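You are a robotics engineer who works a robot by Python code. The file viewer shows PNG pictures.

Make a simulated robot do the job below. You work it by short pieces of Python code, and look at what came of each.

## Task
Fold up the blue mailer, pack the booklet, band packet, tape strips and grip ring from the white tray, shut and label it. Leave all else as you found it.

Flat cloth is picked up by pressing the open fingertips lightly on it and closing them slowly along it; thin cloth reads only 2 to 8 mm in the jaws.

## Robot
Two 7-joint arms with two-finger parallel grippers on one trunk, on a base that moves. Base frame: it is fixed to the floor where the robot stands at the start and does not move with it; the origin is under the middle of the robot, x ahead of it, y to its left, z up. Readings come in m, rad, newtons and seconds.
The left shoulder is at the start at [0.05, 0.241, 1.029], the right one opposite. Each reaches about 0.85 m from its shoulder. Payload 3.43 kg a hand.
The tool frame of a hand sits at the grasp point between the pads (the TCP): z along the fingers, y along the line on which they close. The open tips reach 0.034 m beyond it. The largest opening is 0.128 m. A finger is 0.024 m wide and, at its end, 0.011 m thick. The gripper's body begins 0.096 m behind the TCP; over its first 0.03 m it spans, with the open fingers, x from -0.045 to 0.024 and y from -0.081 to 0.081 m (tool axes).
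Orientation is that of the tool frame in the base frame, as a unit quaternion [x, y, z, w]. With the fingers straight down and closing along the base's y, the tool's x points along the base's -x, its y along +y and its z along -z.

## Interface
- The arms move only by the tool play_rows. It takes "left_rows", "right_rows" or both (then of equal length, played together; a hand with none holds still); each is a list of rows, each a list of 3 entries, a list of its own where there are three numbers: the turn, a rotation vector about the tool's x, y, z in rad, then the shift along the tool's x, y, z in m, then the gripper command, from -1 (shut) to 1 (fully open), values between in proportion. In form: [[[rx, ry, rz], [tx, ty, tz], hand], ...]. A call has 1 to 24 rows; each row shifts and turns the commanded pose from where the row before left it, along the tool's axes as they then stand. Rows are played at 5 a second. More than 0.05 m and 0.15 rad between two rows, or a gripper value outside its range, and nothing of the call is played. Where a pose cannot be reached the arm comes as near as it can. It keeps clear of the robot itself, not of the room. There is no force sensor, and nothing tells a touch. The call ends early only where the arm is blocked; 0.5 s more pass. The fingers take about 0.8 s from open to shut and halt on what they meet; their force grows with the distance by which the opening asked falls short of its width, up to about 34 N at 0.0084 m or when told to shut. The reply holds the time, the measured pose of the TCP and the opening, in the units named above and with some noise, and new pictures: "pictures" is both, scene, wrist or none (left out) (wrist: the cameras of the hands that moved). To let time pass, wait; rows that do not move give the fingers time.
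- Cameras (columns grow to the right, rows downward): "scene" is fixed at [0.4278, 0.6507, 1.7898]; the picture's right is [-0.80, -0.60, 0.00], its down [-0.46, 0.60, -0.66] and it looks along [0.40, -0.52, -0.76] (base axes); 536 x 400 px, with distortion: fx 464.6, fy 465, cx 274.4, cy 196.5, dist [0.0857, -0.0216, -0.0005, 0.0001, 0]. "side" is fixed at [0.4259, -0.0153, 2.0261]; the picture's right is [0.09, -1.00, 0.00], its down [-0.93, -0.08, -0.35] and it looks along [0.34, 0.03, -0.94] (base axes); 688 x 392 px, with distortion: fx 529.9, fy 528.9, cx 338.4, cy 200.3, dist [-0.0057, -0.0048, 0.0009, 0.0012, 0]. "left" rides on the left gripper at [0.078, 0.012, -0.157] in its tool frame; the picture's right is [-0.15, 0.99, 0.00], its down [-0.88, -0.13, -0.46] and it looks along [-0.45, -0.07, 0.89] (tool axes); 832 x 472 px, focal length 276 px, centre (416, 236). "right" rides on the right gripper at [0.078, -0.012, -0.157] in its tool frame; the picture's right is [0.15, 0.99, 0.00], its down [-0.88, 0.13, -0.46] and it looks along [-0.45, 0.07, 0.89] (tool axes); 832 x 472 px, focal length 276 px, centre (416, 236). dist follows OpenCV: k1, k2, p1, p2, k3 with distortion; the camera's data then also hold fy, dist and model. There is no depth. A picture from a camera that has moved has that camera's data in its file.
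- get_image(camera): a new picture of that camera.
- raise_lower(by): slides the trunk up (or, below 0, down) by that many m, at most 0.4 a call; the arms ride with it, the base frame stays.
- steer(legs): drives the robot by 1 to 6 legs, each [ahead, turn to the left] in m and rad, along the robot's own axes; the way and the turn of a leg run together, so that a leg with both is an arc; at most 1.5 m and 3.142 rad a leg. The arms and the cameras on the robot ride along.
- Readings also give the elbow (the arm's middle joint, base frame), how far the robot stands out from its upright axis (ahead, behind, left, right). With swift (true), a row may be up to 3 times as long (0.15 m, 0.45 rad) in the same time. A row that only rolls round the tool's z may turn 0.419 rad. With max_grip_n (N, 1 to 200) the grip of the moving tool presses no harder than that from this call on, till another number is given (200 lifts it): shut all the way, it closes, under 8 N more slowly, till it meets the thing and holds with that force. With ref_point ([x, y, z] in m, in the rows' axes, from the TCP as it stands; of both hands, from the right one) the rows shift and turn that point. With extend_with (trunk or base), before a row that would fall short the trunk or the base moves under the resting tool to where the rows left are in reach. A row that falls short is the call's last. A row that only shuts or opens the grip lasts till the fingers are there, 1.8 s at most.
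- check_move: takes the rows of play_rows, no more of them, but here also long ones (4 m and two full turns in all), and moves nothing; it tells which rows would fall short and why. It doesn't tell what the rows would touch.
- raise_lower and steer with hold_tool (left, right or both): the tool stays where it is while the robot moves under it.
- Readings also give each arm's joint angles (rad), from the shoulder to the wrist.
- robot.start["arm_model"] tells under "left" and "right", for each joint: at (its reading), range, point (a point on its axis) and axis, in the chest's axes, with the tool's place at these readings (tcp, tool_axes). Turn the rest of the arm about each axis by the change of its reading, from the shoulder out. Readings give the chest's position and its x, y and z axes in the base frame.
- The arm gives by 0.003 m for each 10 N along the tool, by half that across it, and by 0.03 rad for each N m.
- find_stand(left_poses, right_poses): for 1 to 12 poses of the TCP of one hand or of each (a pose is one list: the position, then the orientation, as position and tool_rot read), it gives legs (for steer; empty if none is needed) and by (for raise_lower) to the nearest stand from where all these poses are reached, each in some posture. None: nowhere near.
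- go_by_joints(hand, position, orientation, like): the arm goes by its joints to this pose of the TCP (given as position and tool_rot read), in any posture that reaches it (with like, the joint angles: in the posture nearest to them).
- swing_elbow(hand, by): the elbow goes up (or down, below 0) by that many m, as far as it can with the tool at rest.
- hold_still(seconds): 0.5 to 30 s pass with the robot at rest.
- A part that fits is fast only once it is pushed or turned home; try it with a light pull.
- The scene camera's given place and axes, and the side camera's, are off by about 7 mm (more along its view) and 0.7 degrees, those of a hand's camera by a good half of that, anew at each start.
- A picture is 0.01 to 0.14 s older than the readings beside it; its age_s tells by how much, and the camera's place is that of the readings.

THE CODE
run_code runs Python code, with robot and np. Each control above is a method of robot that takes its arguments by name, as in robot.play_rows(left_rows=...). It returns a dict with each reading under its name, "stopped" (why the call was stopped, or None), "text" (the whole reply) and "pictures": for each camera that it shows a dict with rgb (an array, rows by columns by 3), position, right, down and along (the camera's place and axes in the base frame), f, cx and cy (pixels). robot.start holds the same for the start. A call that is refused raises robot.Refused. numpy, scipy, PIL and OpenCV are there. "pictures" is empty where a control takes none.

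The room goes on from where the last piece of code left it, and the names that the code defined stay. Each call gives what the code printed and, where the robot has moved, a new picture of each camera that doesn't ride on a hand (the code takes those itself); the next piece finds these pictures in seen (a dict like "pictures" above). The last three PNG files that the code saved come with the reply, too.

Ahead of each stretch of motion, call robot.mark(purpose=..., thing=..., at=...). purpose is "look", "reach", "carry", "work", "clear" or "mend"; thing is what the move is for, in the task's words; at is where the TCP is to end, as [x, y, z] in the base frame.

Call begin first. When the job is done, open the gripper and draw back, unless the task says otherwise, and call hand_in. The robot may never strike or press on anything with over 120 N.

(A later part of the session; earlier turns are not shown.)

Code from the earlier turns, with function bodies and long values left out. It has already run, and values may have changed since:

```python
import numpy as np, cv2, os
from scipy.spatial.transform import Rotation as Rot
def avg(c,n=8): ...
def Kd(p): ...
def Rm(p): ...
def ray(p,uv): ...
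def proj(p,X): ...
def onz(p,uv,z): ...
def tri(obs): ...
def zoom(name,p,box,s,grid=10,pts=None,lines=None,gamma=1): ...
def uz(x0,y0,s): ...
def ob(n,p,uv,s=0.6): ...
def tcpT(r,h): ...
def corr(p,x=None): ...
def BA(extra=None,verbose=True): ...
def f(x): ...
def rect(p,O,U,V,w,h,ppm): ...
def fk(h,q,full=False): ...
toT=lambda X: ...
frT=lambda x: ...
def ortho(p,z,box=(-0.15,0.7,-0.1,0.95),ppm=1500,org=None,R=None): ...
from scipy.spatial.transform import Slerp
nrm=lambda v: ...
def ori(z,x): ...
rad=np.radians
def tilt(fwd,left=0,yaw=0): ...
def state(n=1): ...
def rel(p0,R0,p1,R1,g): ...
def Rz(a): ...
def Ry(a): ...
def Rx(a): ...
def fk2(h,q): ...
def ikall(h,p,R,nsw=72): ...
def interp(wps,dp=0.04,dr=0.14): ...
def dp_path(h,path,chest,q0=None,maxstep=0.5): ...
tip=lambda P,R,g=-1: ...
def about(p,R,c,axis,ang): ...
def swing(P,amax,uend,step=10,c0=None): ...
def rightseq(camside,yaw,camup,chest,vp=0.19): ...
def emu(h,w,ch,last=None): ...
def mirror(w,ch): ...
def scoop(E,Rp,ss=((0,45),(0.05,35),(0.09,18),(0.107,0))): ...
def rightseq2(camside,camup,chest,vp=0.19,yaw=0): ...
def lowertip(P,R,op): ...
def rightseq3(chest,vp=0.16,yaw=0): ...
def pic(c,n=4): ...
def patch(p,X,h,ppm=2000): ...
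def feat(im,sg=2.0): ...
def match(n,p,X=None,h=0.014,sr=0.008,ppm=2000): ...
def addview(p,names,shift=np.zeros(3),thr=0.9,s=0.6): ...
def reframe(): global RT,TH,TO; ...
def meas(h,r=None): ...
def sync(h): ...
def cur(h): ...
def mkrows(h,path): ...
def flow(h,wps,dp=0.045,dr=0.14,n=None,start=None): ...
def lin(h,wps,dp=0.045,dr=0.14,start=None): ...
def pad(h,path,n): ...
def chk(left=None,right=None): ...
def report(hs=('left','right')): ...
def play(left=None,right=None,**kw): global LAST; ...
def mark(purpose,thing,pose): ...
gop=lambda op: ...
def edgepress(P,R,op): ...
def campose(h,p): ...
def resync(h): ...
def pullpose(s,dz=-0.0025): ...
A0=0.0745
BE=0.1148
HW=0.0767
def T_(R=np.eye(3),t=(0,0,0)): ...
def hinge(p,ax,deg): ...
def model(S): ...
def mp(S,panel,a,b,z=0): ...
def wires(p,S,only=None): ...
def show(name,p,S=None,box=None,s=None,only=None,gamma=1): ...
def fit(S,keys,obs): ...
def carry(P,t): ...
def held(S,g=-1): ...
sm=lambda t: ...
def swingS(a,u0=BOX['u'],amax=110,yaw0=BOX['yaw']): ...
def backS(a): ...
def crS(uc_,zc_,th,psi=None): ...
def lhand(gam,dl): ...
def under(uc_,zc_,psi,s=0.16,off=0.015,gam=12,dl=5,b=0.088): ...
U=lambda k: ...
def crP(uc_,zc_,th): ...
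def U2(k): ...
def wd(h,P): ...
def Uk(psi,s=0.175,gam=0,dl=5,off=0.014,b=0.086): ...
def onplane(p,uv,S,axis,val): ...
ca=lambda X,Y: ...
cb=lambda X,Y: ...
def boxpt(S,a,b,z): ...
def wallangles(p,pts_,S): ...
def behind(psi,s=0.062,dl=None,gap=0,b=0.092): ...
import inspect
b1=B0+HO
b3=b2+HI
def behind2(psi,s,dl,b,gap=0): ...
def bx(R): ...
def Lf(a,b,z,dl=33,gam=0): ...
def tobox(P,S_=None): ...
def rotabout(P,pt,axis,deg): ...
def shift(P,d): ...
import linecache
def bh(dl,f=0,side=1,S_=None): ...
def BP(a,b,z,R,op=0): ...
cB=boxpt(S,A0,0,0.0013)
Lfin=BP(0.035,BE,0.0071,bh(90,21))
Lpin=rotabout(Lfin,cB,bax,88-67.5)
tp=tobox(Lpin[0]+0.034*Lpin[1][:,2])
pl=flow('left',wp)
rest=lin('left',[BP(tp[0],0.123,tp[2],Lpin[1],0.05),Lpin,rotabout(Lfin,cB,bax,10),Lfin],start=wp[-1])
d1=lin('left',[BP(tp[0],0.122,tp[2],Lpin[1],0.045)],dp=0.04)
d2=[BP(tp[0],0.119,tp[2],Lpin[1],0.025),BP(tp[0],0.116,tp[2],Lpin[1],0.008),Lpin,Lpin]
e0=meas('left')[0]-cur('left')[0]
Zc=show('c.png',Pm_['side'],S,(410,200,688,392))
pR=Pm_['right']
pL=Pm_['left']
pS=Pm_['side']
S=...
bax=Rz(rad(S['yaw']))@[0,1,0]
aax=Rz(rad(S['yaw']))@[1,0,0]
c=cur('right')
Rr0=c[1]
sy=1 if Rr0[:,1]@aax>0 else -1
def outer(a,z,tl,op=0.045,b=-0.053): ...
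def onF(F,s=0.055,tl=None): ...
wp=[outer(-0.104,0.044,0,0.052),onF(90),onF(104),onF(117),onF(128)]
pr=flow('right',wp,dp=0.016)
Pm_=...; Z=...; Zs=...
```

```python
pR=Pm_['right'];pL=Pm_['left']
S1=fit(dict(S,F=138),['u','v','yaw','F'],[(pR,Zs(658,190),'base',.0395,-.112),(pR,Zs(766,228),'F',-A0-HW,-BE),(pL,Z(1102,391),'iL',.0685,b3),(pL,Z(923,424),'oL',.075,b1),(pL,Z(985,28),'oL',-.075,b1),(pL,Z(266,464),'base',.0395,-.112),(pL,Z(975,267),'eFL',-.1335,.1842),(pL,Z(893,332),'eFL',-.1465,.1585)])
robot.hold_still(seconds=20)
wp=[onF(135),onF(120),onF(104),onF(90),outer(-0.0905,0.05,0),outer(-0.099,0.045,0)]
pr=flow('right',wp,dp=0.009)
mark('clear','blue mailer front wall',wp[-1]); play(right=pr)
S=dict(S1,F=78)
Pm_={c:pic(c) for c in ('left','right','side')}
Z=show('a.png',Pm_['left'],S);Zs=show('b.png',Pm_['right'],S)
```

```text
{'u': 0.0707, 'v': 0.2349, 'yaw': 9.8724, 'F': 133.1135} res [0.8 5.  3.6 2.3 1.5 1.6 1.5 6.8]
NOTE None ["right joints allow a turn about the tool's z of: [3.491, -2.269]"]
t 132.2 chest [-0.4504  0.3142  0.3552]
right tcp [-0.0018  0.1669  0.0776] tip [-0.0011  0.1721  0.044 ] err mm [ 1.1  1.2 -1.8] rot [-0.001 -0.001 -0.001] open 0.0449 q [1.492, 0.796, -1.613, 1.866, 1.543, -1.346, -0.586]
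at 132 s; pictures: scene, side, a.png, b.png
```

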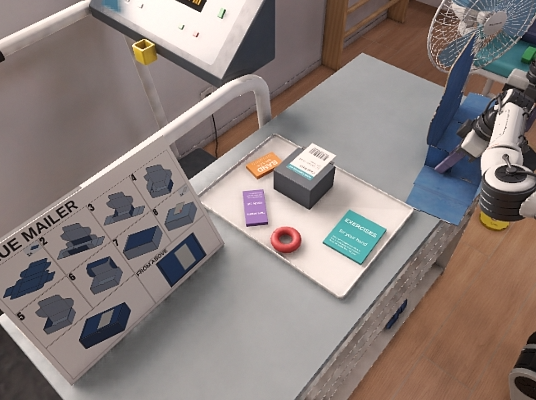

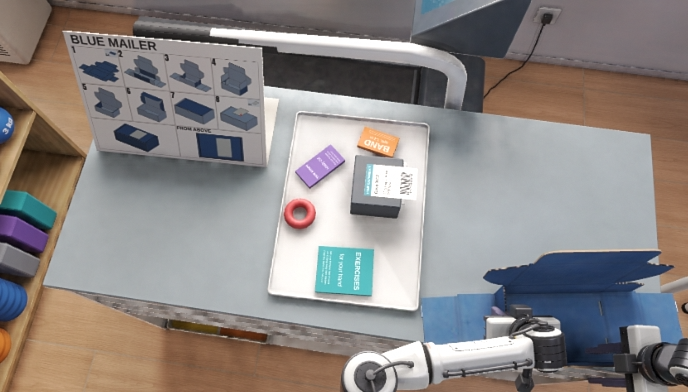

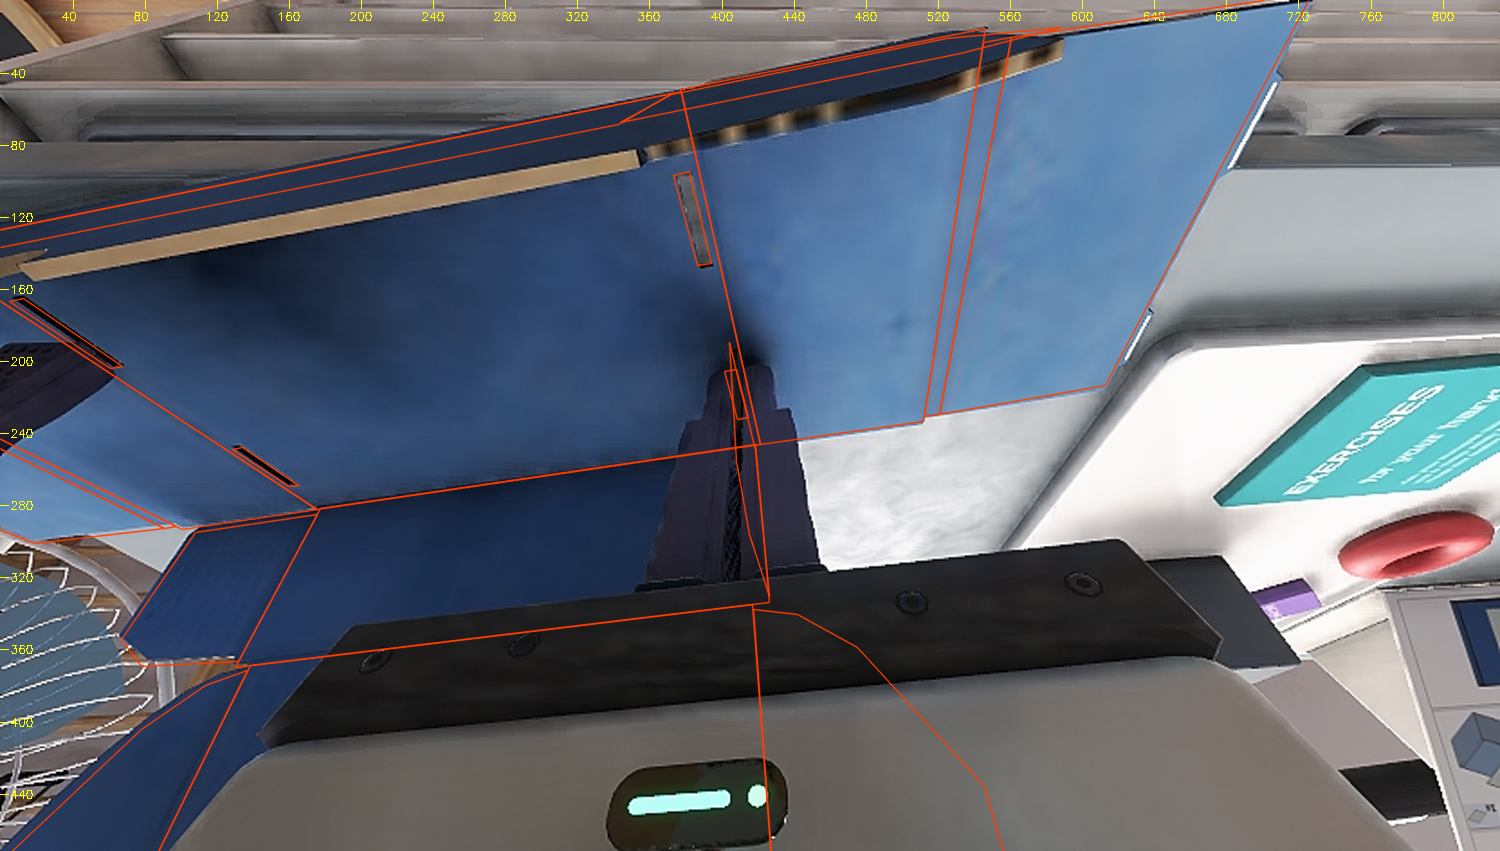

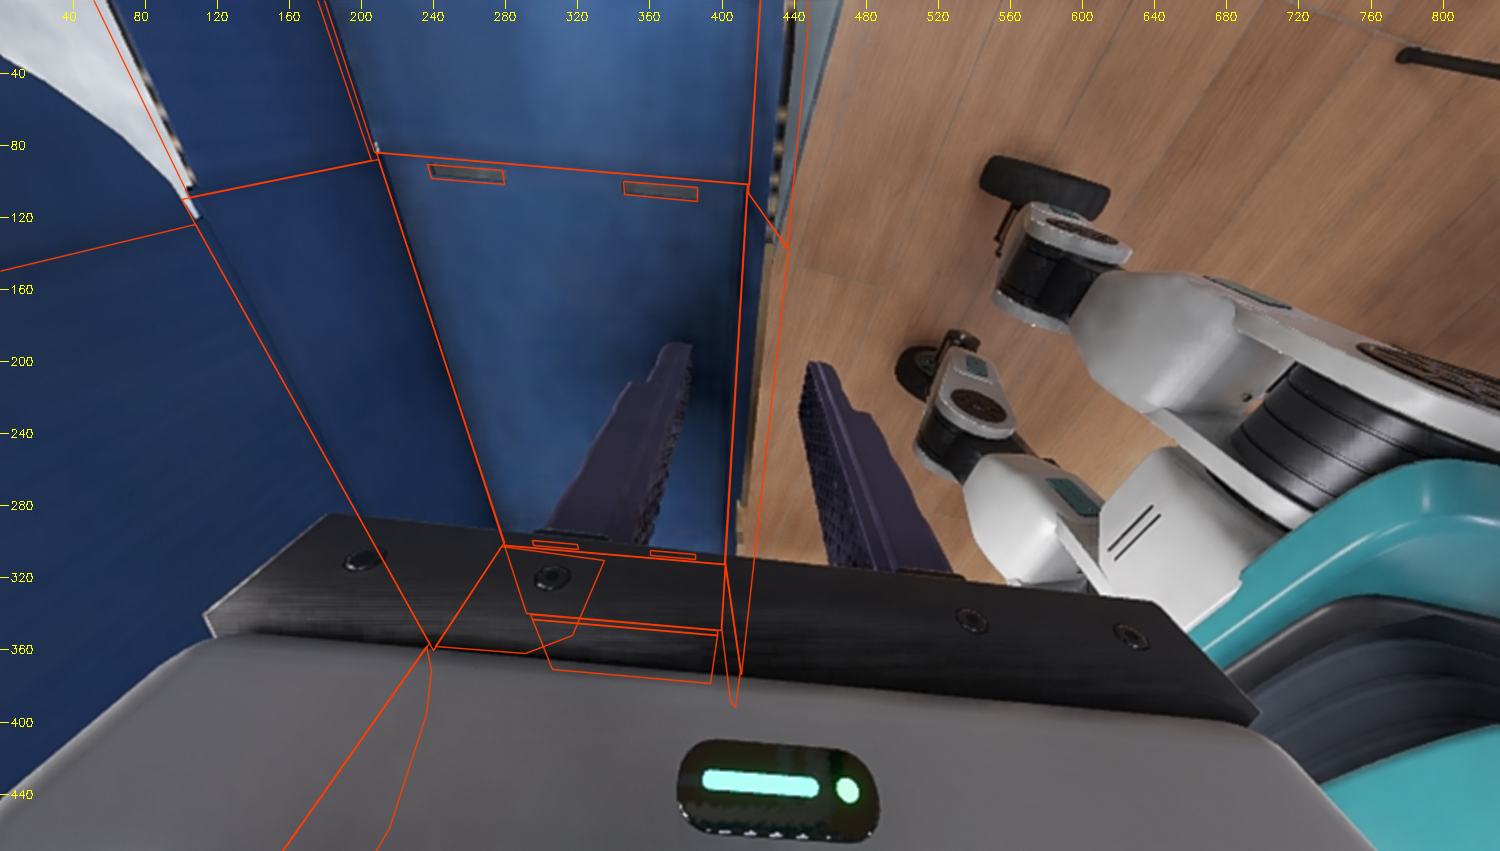

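```python
pR=Pm_['right'];pL=Pm_['left']
S=fit(S,['u','v','yaw','F'],[(pR,Zs(465,174),'base',.0395,-.112),(pR,Zs(660,192),'base',-.0395,-.112),(pR,Zs(770,246),'F',-A0-HW,-BE),(pL,Z(1102,388),'iL',.0685,b3),(pL,Z(923,424),'oL',.075,b1),(pL,Z(985,28),'oL',-.075,b1),(pL,Z(266,464),'base',.0395,-.112),(pL,Z(639,157),'F',-A0-HW,BE),(pL,Z(1063,48),'eFL',-.1335,.1842)])
print(S)
```

```text
{'u': 0.0707, 'v': 0.2357, 'yaw': 9.8281, 'F': 80.9973} res [1.1 0.5 3.4 2.3 1.7 1.6 2.  3.6 2.9]
{'u': np.float64(0.07072976394935726), 'v': np.float64(0.2356626163803262), 'yaw': np.float64(9.828145188550554), 'pitch': 0, 'z': 0, 'F': np.float64(80.99732473911544), 'B': 87, 'lid': -1.5, 'flap': 0, 'wL': 0, 'wR': 0, 'eFL': 0, 'eFR': 0, 'eBL': 90, 'eBR': 0, 'oL': np.float64(0.05119896179661354), 'oR': 0, 'sL': 0, 'sR': 0, 'iL': 0, 'iR': 0}
at 132 s; pictures: none, as the robot has not moved
```

```python
bax=Rz(rad(S['yaw']))@[0,1,0]; aax=Rz(rad(S['yaw']))@[1,0,0]
Rf=Rz(rad(S['yaw']))@ori([0,np.sin(rad(9)),-np.cos(rad(9))],[0,-1,0])
print(Rot.from_matrix(Rr0.T@Rf).magnitude())
def of(a,b,z=0.022,op=0.045,R=Rf):
    "centre of the front fingertip"
    return tip(boxpt(S,a,b,z)+sy*R[:,1]*(op/2+0.0055),R,gop(op))
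wp=[of(-0.102,-0.11,0.032),of(-0.099,-0.156),of(-0.056,-0.160),of(-0.041,-0.136),of(-0.040,-0.10),of(-0.040,-0.078)]
pr=flow('right',wp,dp=0.02)
if chk(right=pr):
    mark('work','blue mailer front right ear',wp[-1]); play(right=pr)
    S['eFR']=147
    Pm_={c:pic(c) for c in ('left','right')}
    Z=show('a.png',Pm_['left'],S);Zs=show('b.png',Pm_['right'],S)
```

```text
0.07875609013856015
check(13 rows): every row is in reach
NOTE None ["right joints allow a turn about the tool's z of: [3.84, -1.92]"]
t 135.2 chest [-0.4504  0.3142  0.3554]
right tcp [0.0747 0.152  0.0531] tip [0.0737 0.157  0.0195] err mm [ 1.5  0.4 -2.5] rot [-0.005  0.001  0.002] open 0.0449 q [1.452, 0.642, -1.604, 1.445, 1.613, -1.365, -0.932]
at 135 s; pictures: scene, side, a.png, b.png
```

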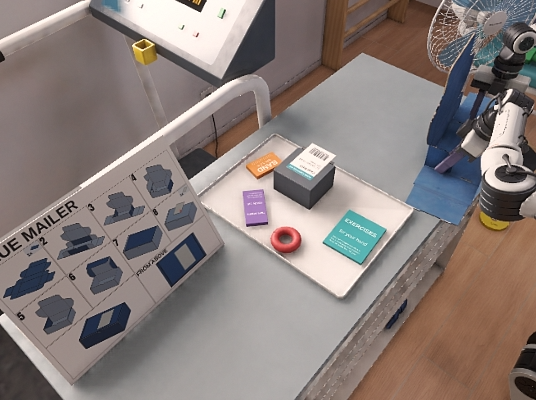

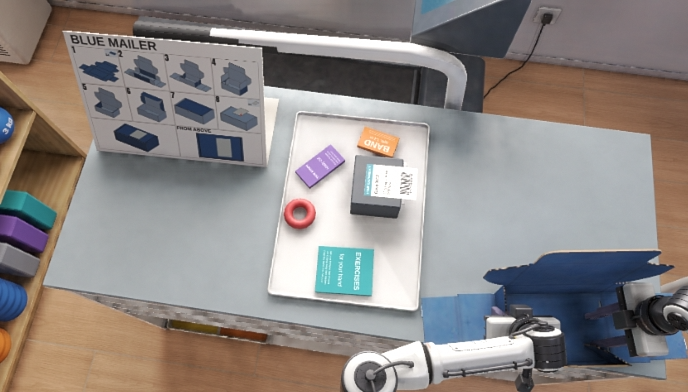

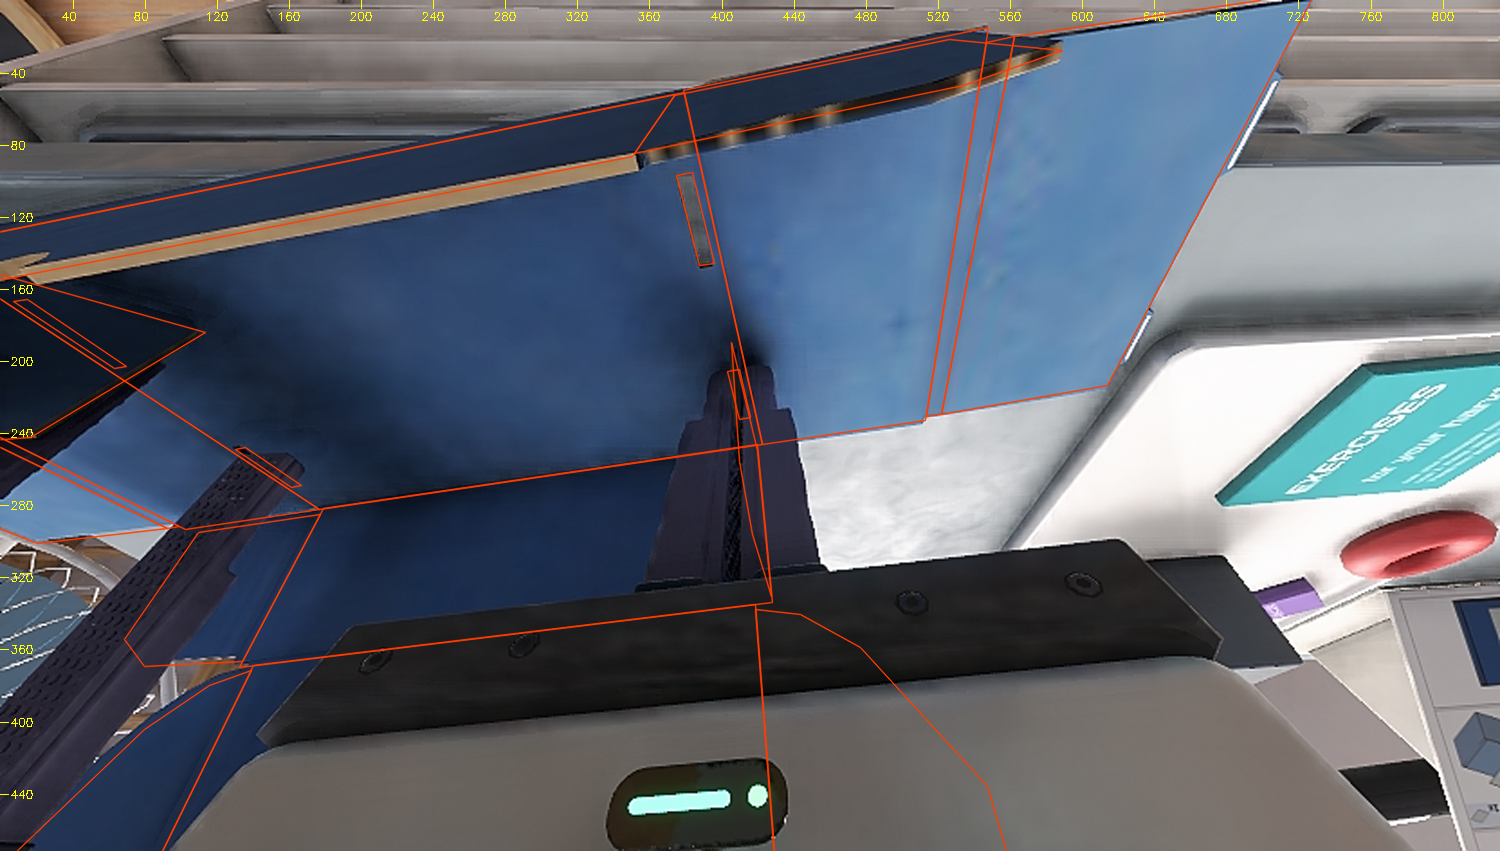

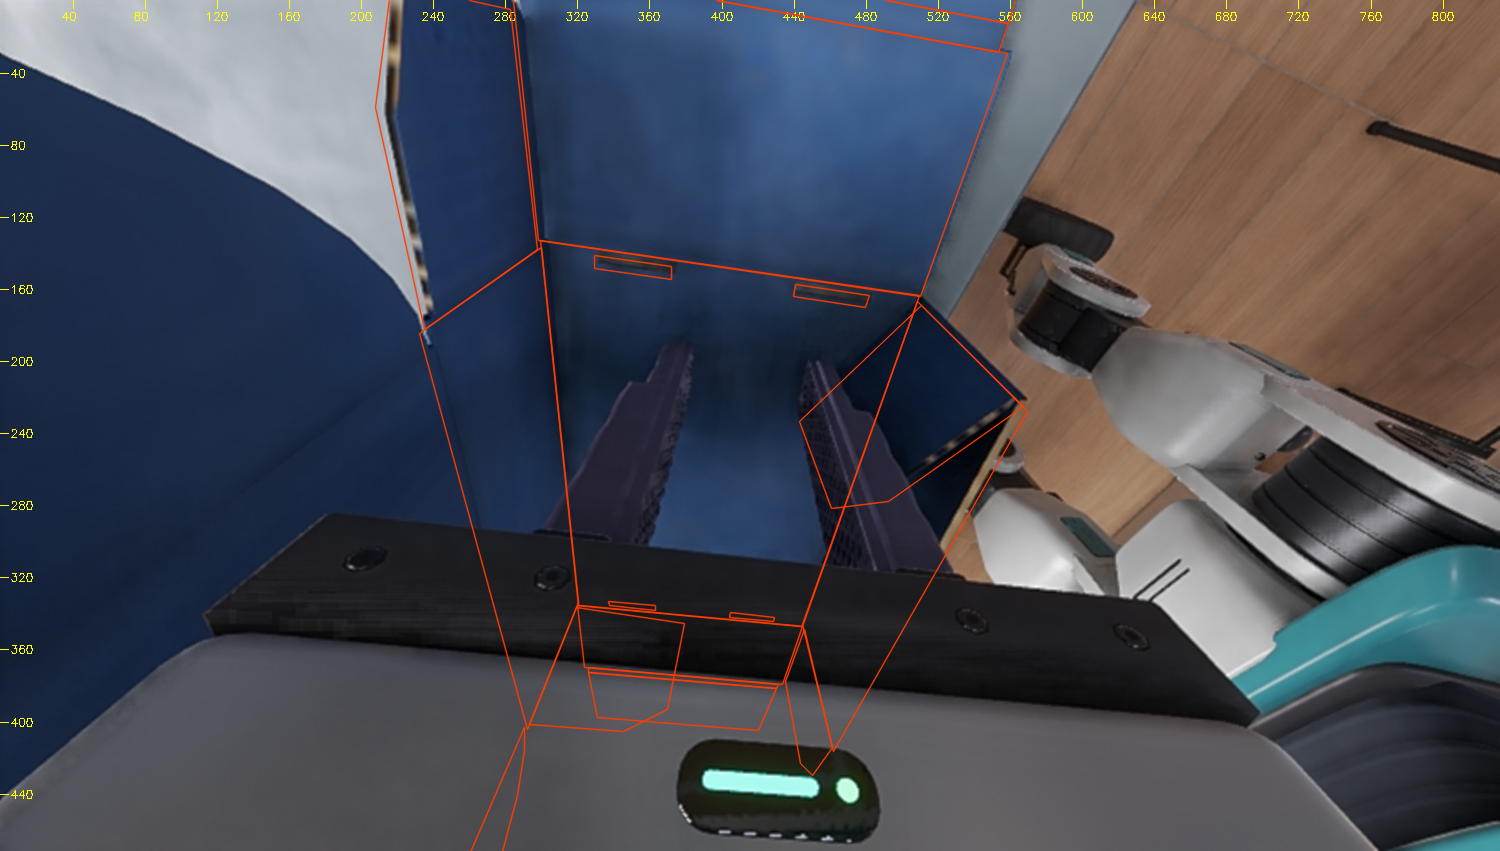

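```python
robot.hold_still(seconds=18)
rel=[of(-0.023,-0.093,op=0.022),of(-0.013,-0.117,op=0.004),of(-0.013,-0.140,0.025,op=0)]
p1=flow('right',rel,dp=0.012)
Rb=bh(33,28,-1)
Rmid=Slerp([0,1],Rot.from_matrix([Rf,Rb]))([0.45,0.85]).as_matrix()
wp=[BP(0.005,-0.195,0.04,Rmid[0]),BP(0.06,-0.212,0.042,Rmid[1]),BP(0.097,-0.196,0.042,Rb)]
p2=flow('right',wp,start=rel[-1])
p3=flow('right',[BP(0.106,-0.167,0.04,Rb),BP(0.070,-0.154,0.04,Rb),BP(0.044,-0.130,0.04,Rb),BP(0.031,-0.106,0.04,Rb),BP(0.028,-0.085,0.04,Rb),BP(0.0355,-0.072,0.04,Rb)],dp=0.02,start=wp[-1])
print(len(p1),len(p2),len(p3),[round(float(wd('right',p)),3) for p in p2+p3])
if chk(right=p1[::2]+p2+p3):
    mark('clear','blue mailer front right ear',rel[-1]); play(right=p1)
    mark('reach','blue mailer back right ear',wp[-1]); play(right=p2)
    S['eFR']=92
    Pm_={c:pic(c) for c in ('left','right','side')}
    Z=show('a.png',Pm_['left'],S);Zs=show('b.png',Pm_['right'],S);Zc=show('c.png',Pm_['side'],S,(410,200,688,392))
```

```text
6 14 9 [0.505, 0.517, 0.529, 0.54, 0.55, 0.559, 0.566, 0.573, 0.58, 0.585, 0.589, 0.591, 0.59, 0.587, 0.583, 0.573, 0.556, 0.539, 0.522, 0.505, 0.49, 0.479, 0.479]
Traceback (most recent call last):
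  File "code86", line 10, in <module>
    if chk(right=p1[::2]+p2+p3):
       ~~~^^^^^^^^^^^^^^^^^^^^^
  File "code22", line 30, in chk
    if p: p=pad(h,p,n); kw[h+'_rows']=mkrows(h,[p[i] for i in idx])
                                      ~~~~~~^^^^^^^^^^^^^^^^^^^^^^^
  File "code22", line 11, in mkrows
    P=frT(P);Q=RT@Q;rows.append(rel(p,R,P,Q,np.clip(g,-1,1)));p,R=P,Q
                                ~~~^^^^^^^^^^^^^^^^^^^^^^^^^
TypeError: 'list' object is not callable
at 153 s; pictures: scene, side
```

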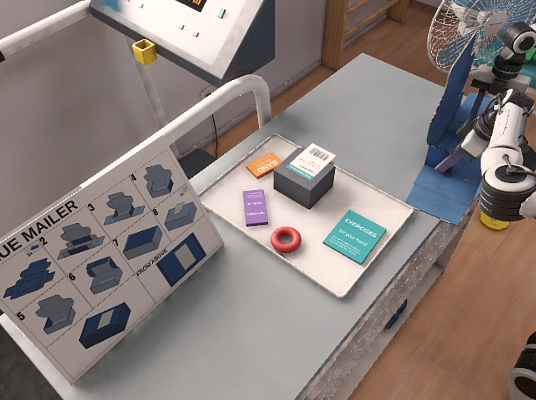

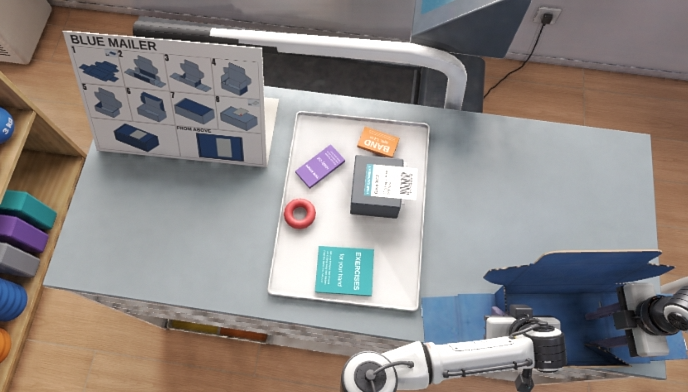

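```python
relw=rel
import re
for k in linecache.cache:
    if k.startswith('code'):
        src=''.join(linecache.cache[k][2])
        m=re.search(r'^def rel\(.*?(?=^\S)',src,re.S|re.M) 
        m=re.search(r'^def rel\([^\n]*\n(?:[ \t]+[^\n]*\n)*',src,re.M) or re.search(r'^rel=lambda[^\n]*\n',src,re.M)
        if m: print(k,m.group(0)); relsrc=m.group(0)
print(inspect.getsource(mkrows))
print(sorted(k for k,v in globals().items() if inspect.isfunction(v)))
```

```text
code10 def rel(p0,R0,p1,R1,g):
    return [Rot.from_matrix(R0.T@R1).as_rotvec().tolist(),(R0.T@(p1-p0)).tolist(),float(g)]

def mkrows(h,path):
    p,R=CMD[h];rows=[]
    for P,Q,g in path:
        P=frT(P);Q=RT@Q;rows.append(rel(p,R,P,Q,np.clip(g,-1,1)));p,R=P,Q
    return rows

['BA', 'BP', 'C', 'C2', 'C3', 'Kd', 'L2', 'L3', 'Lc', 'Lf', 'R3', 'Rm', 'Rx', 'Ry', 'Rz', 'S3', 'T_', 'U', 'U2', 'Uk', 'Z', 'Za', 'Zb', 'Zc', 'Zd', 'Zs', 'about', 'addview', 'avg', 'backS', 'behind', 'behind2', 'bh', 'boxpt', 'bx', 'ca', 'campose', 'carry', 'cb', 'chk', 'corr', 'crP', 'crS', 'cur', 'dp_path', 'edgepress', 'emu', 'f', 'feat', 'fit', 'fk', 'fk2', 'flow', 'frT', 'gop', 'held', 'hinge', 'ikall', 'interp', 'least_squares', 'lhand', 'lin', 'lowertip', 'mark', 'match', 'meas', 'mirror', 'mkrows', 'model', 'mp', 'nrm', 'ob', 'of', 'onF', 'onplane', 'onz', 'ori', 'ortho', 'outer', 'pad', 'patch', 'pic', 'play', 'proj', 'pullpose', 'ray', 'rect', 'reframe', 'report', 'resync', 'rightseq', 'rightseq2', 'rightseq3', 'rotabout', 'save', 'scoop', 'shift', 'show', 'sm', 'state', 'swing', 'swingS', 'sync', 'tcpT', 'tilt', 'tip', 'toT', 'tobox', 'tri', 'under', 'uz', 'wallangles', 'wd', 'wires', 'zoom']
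at 153 s; pictures: none, as the robot has not moved
```

```python
exec(relsrc)
if chk(right=p1[::2]+p2+p3):
    mark('clear','blue mailer front right ear',relw[-1]); play(right=p1)
    mark('reach','blue mailer back right ear',wp[-1]); play(right=p2)
    S['eFR']=92
    Pm_={c:pic(c) for c in ('left','right','side')}
    Z=show('a.png',Pm_['left'],S);Zs=show('b.png',Pm_['right'],S);Zc=show('c.png',Pm_['side'],S,(410,200,688,392))
```

```text
check(26 rows): every row is in reach
NOTE None ["right joints allow a turn about the tool's z of: [4.014, -1.92]"]
t 155.0 chest [-0.4513  0.3151  0.3533]
right tcp [0.0898 0.0936 0.0587] tip [0.0888 0.0988 0.0251] err mm [1.7 2.4 0.1] rot [-0.001  0.002  0.002] open 0.0002 q [1.47, 0.737, -1.609, 1.382, 1.656, -1.382, -1.094]
NOTE None ["right joints allow a turn about the tool's z of: [3.491, -2.618]"]
t 158.2 chest [-0.4512  0.3158  0.3549]
right tcp [0.1893 0.0323 0.0559] tip [0.2007 0.0597 0.0394] err mm [ 1.   0.7 -2.5] rot [-0.004  0.007  0.   ] open 0.0002 q [1.089, 0.754, -1.216, 0.695, 2.457, -1.171, -0.368]
at 158 s; pictures: scene, side, a.png, b.png, c.png
```

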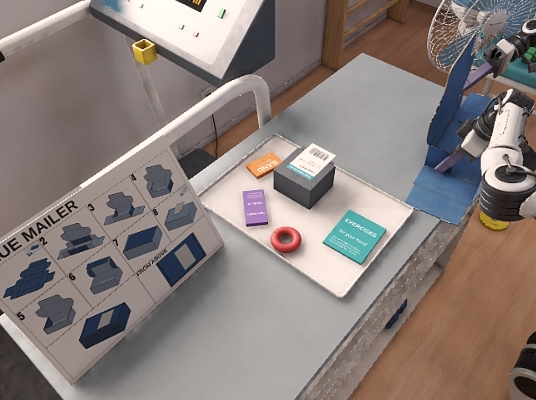

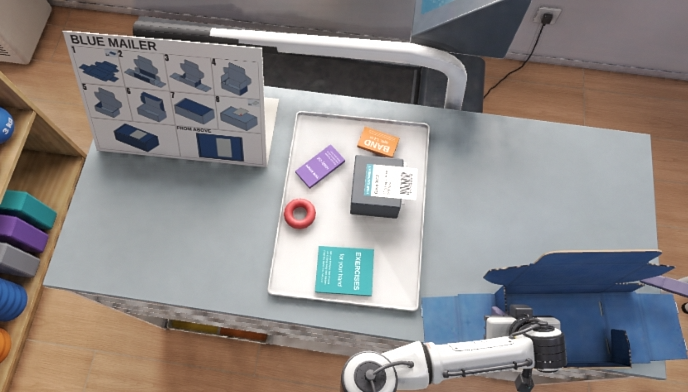

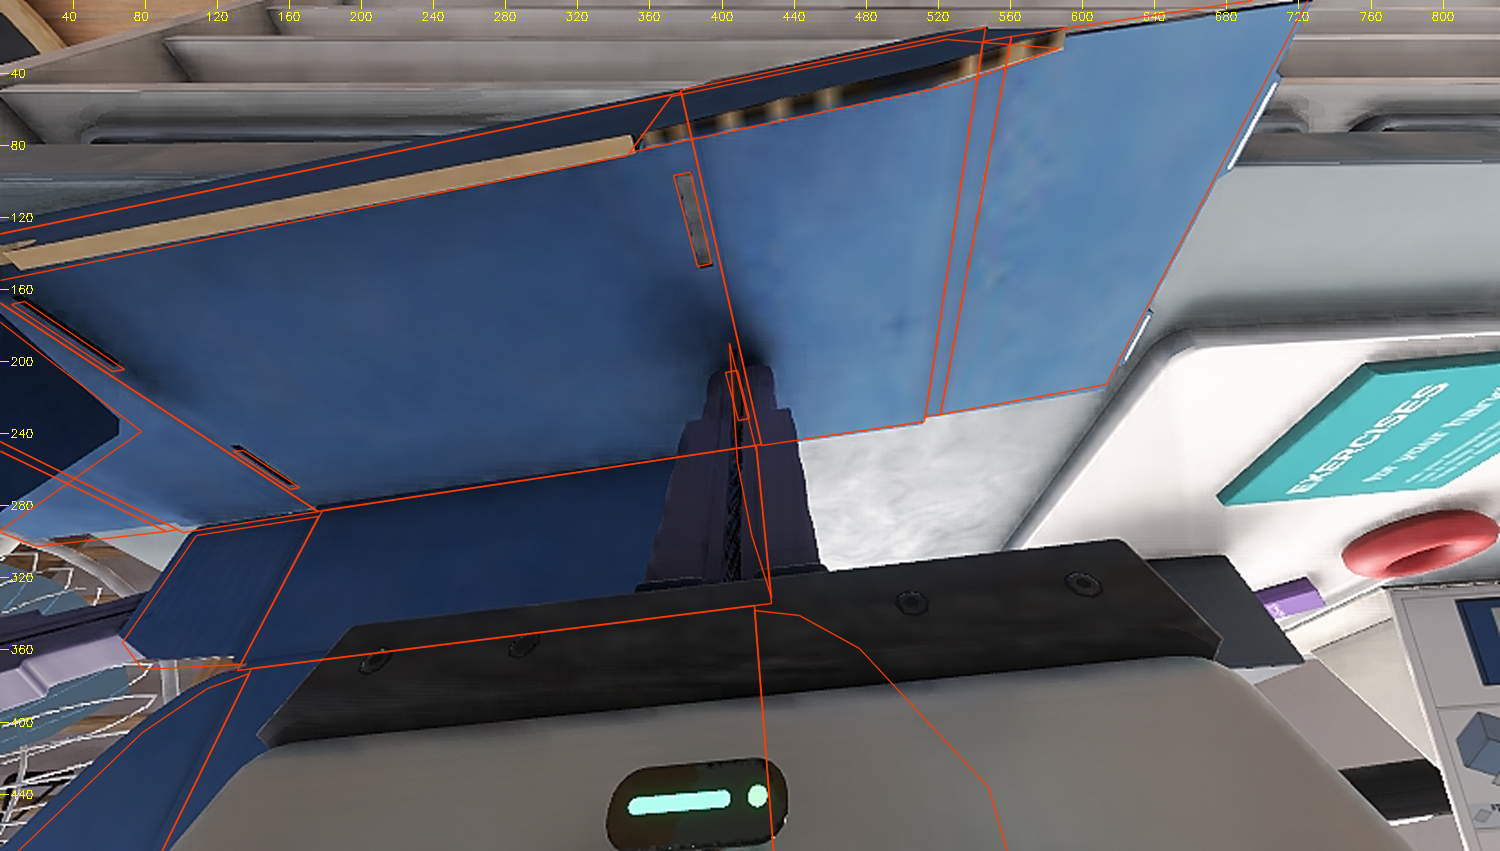

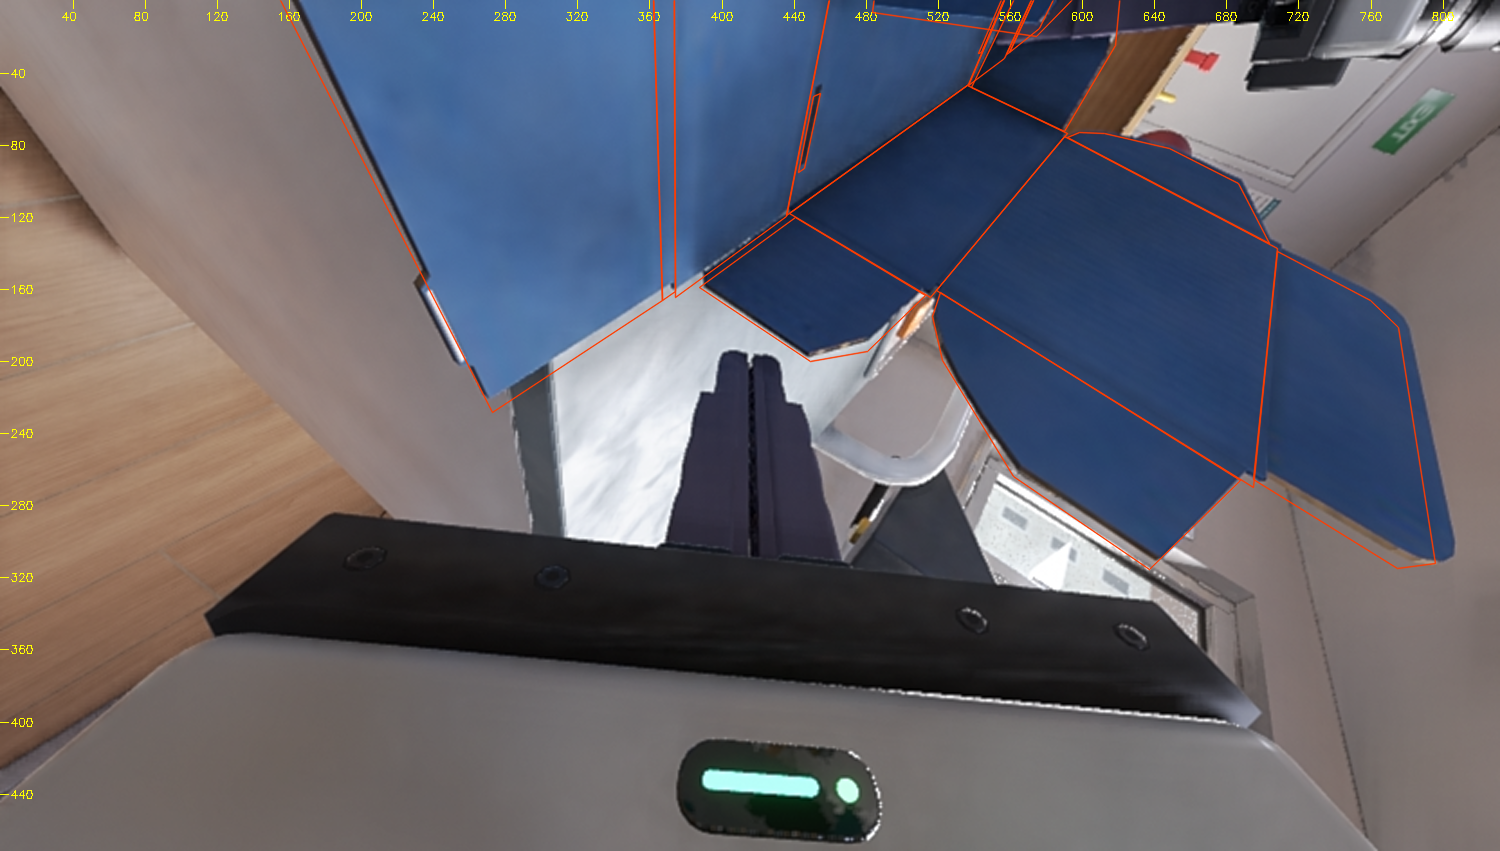

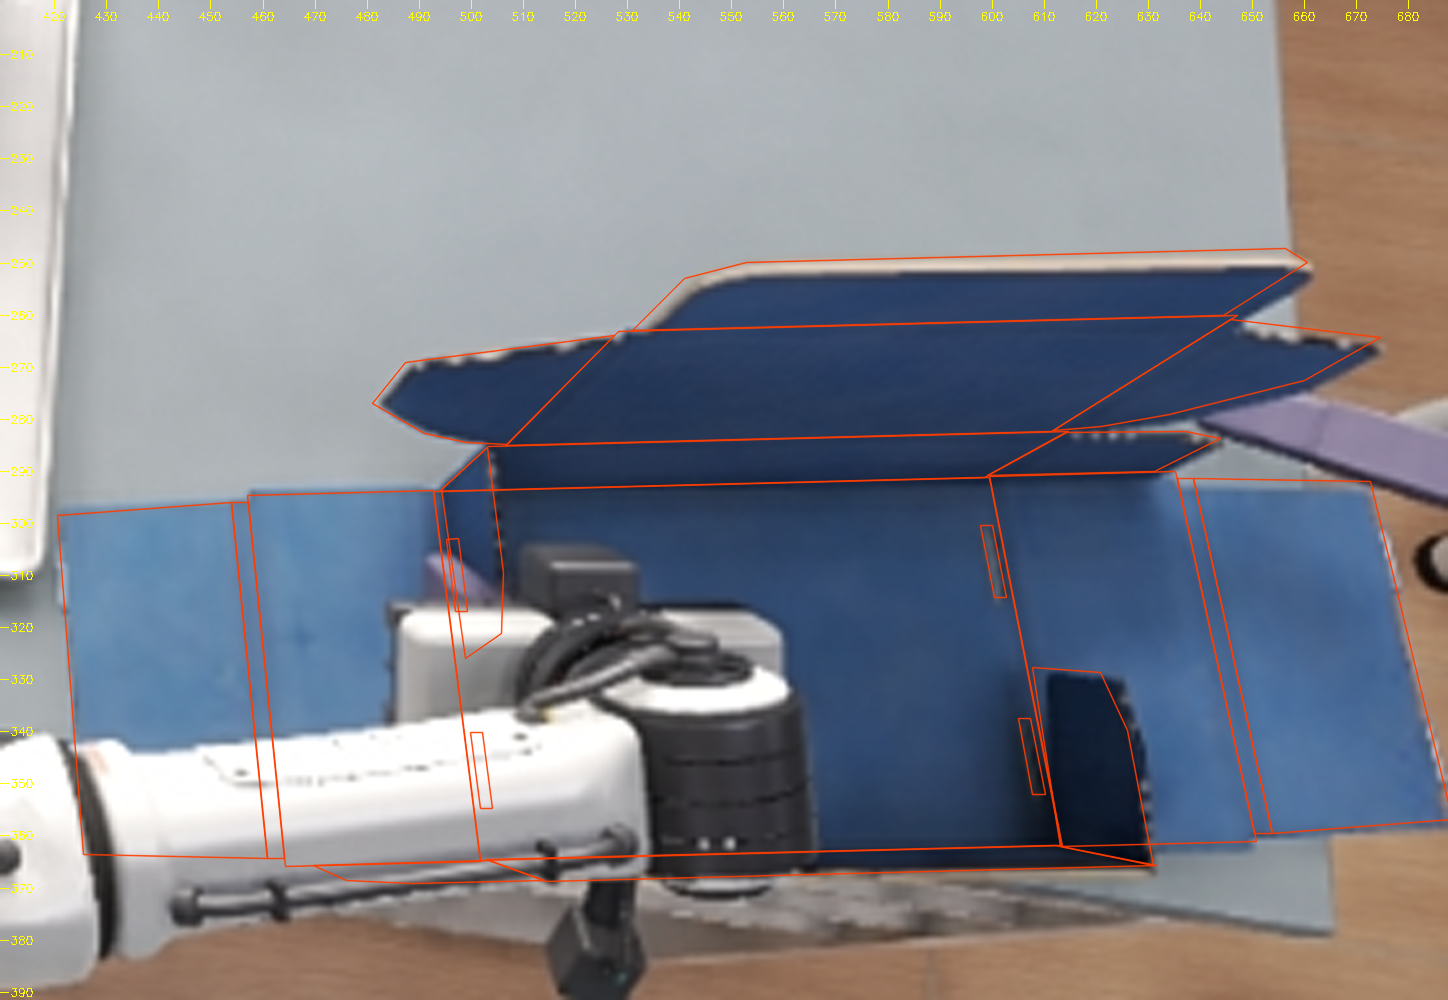

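```python
mark('work','blue mailer back right ear',p3[-1]); play(right=p3)
S['eBR']=147; S['eFR']=87.5; S['F']=80
Pm_={c:pic(c) for c in ('left','right','side')}
Z=show('a.png',Pm_['left'],S);Zs=show('b.png',Pm_['right'],S);Zc=show('c.png',Pm_['side'],S,(410,200,688,392))
```

```text
NOTE None ["right joints allow a turn about the tool's z of: [3.316, -3.142]"]
t 160.3 chest [-0.4505  0.3155  0.3565]
right tcp [0.1048 0.1446 0.0543] tip [0.1161 0.1721 0.0378] err mm [-1.8  1.4 -2.1] rot [-0.004  0.004  0.001] open 0.0002 q [0.944, 0.981, -1.269, 1.473, 2.33, -0.672, -0.063]
at 160 s; pictures: scene, side, a.png, b.png, c.png
```

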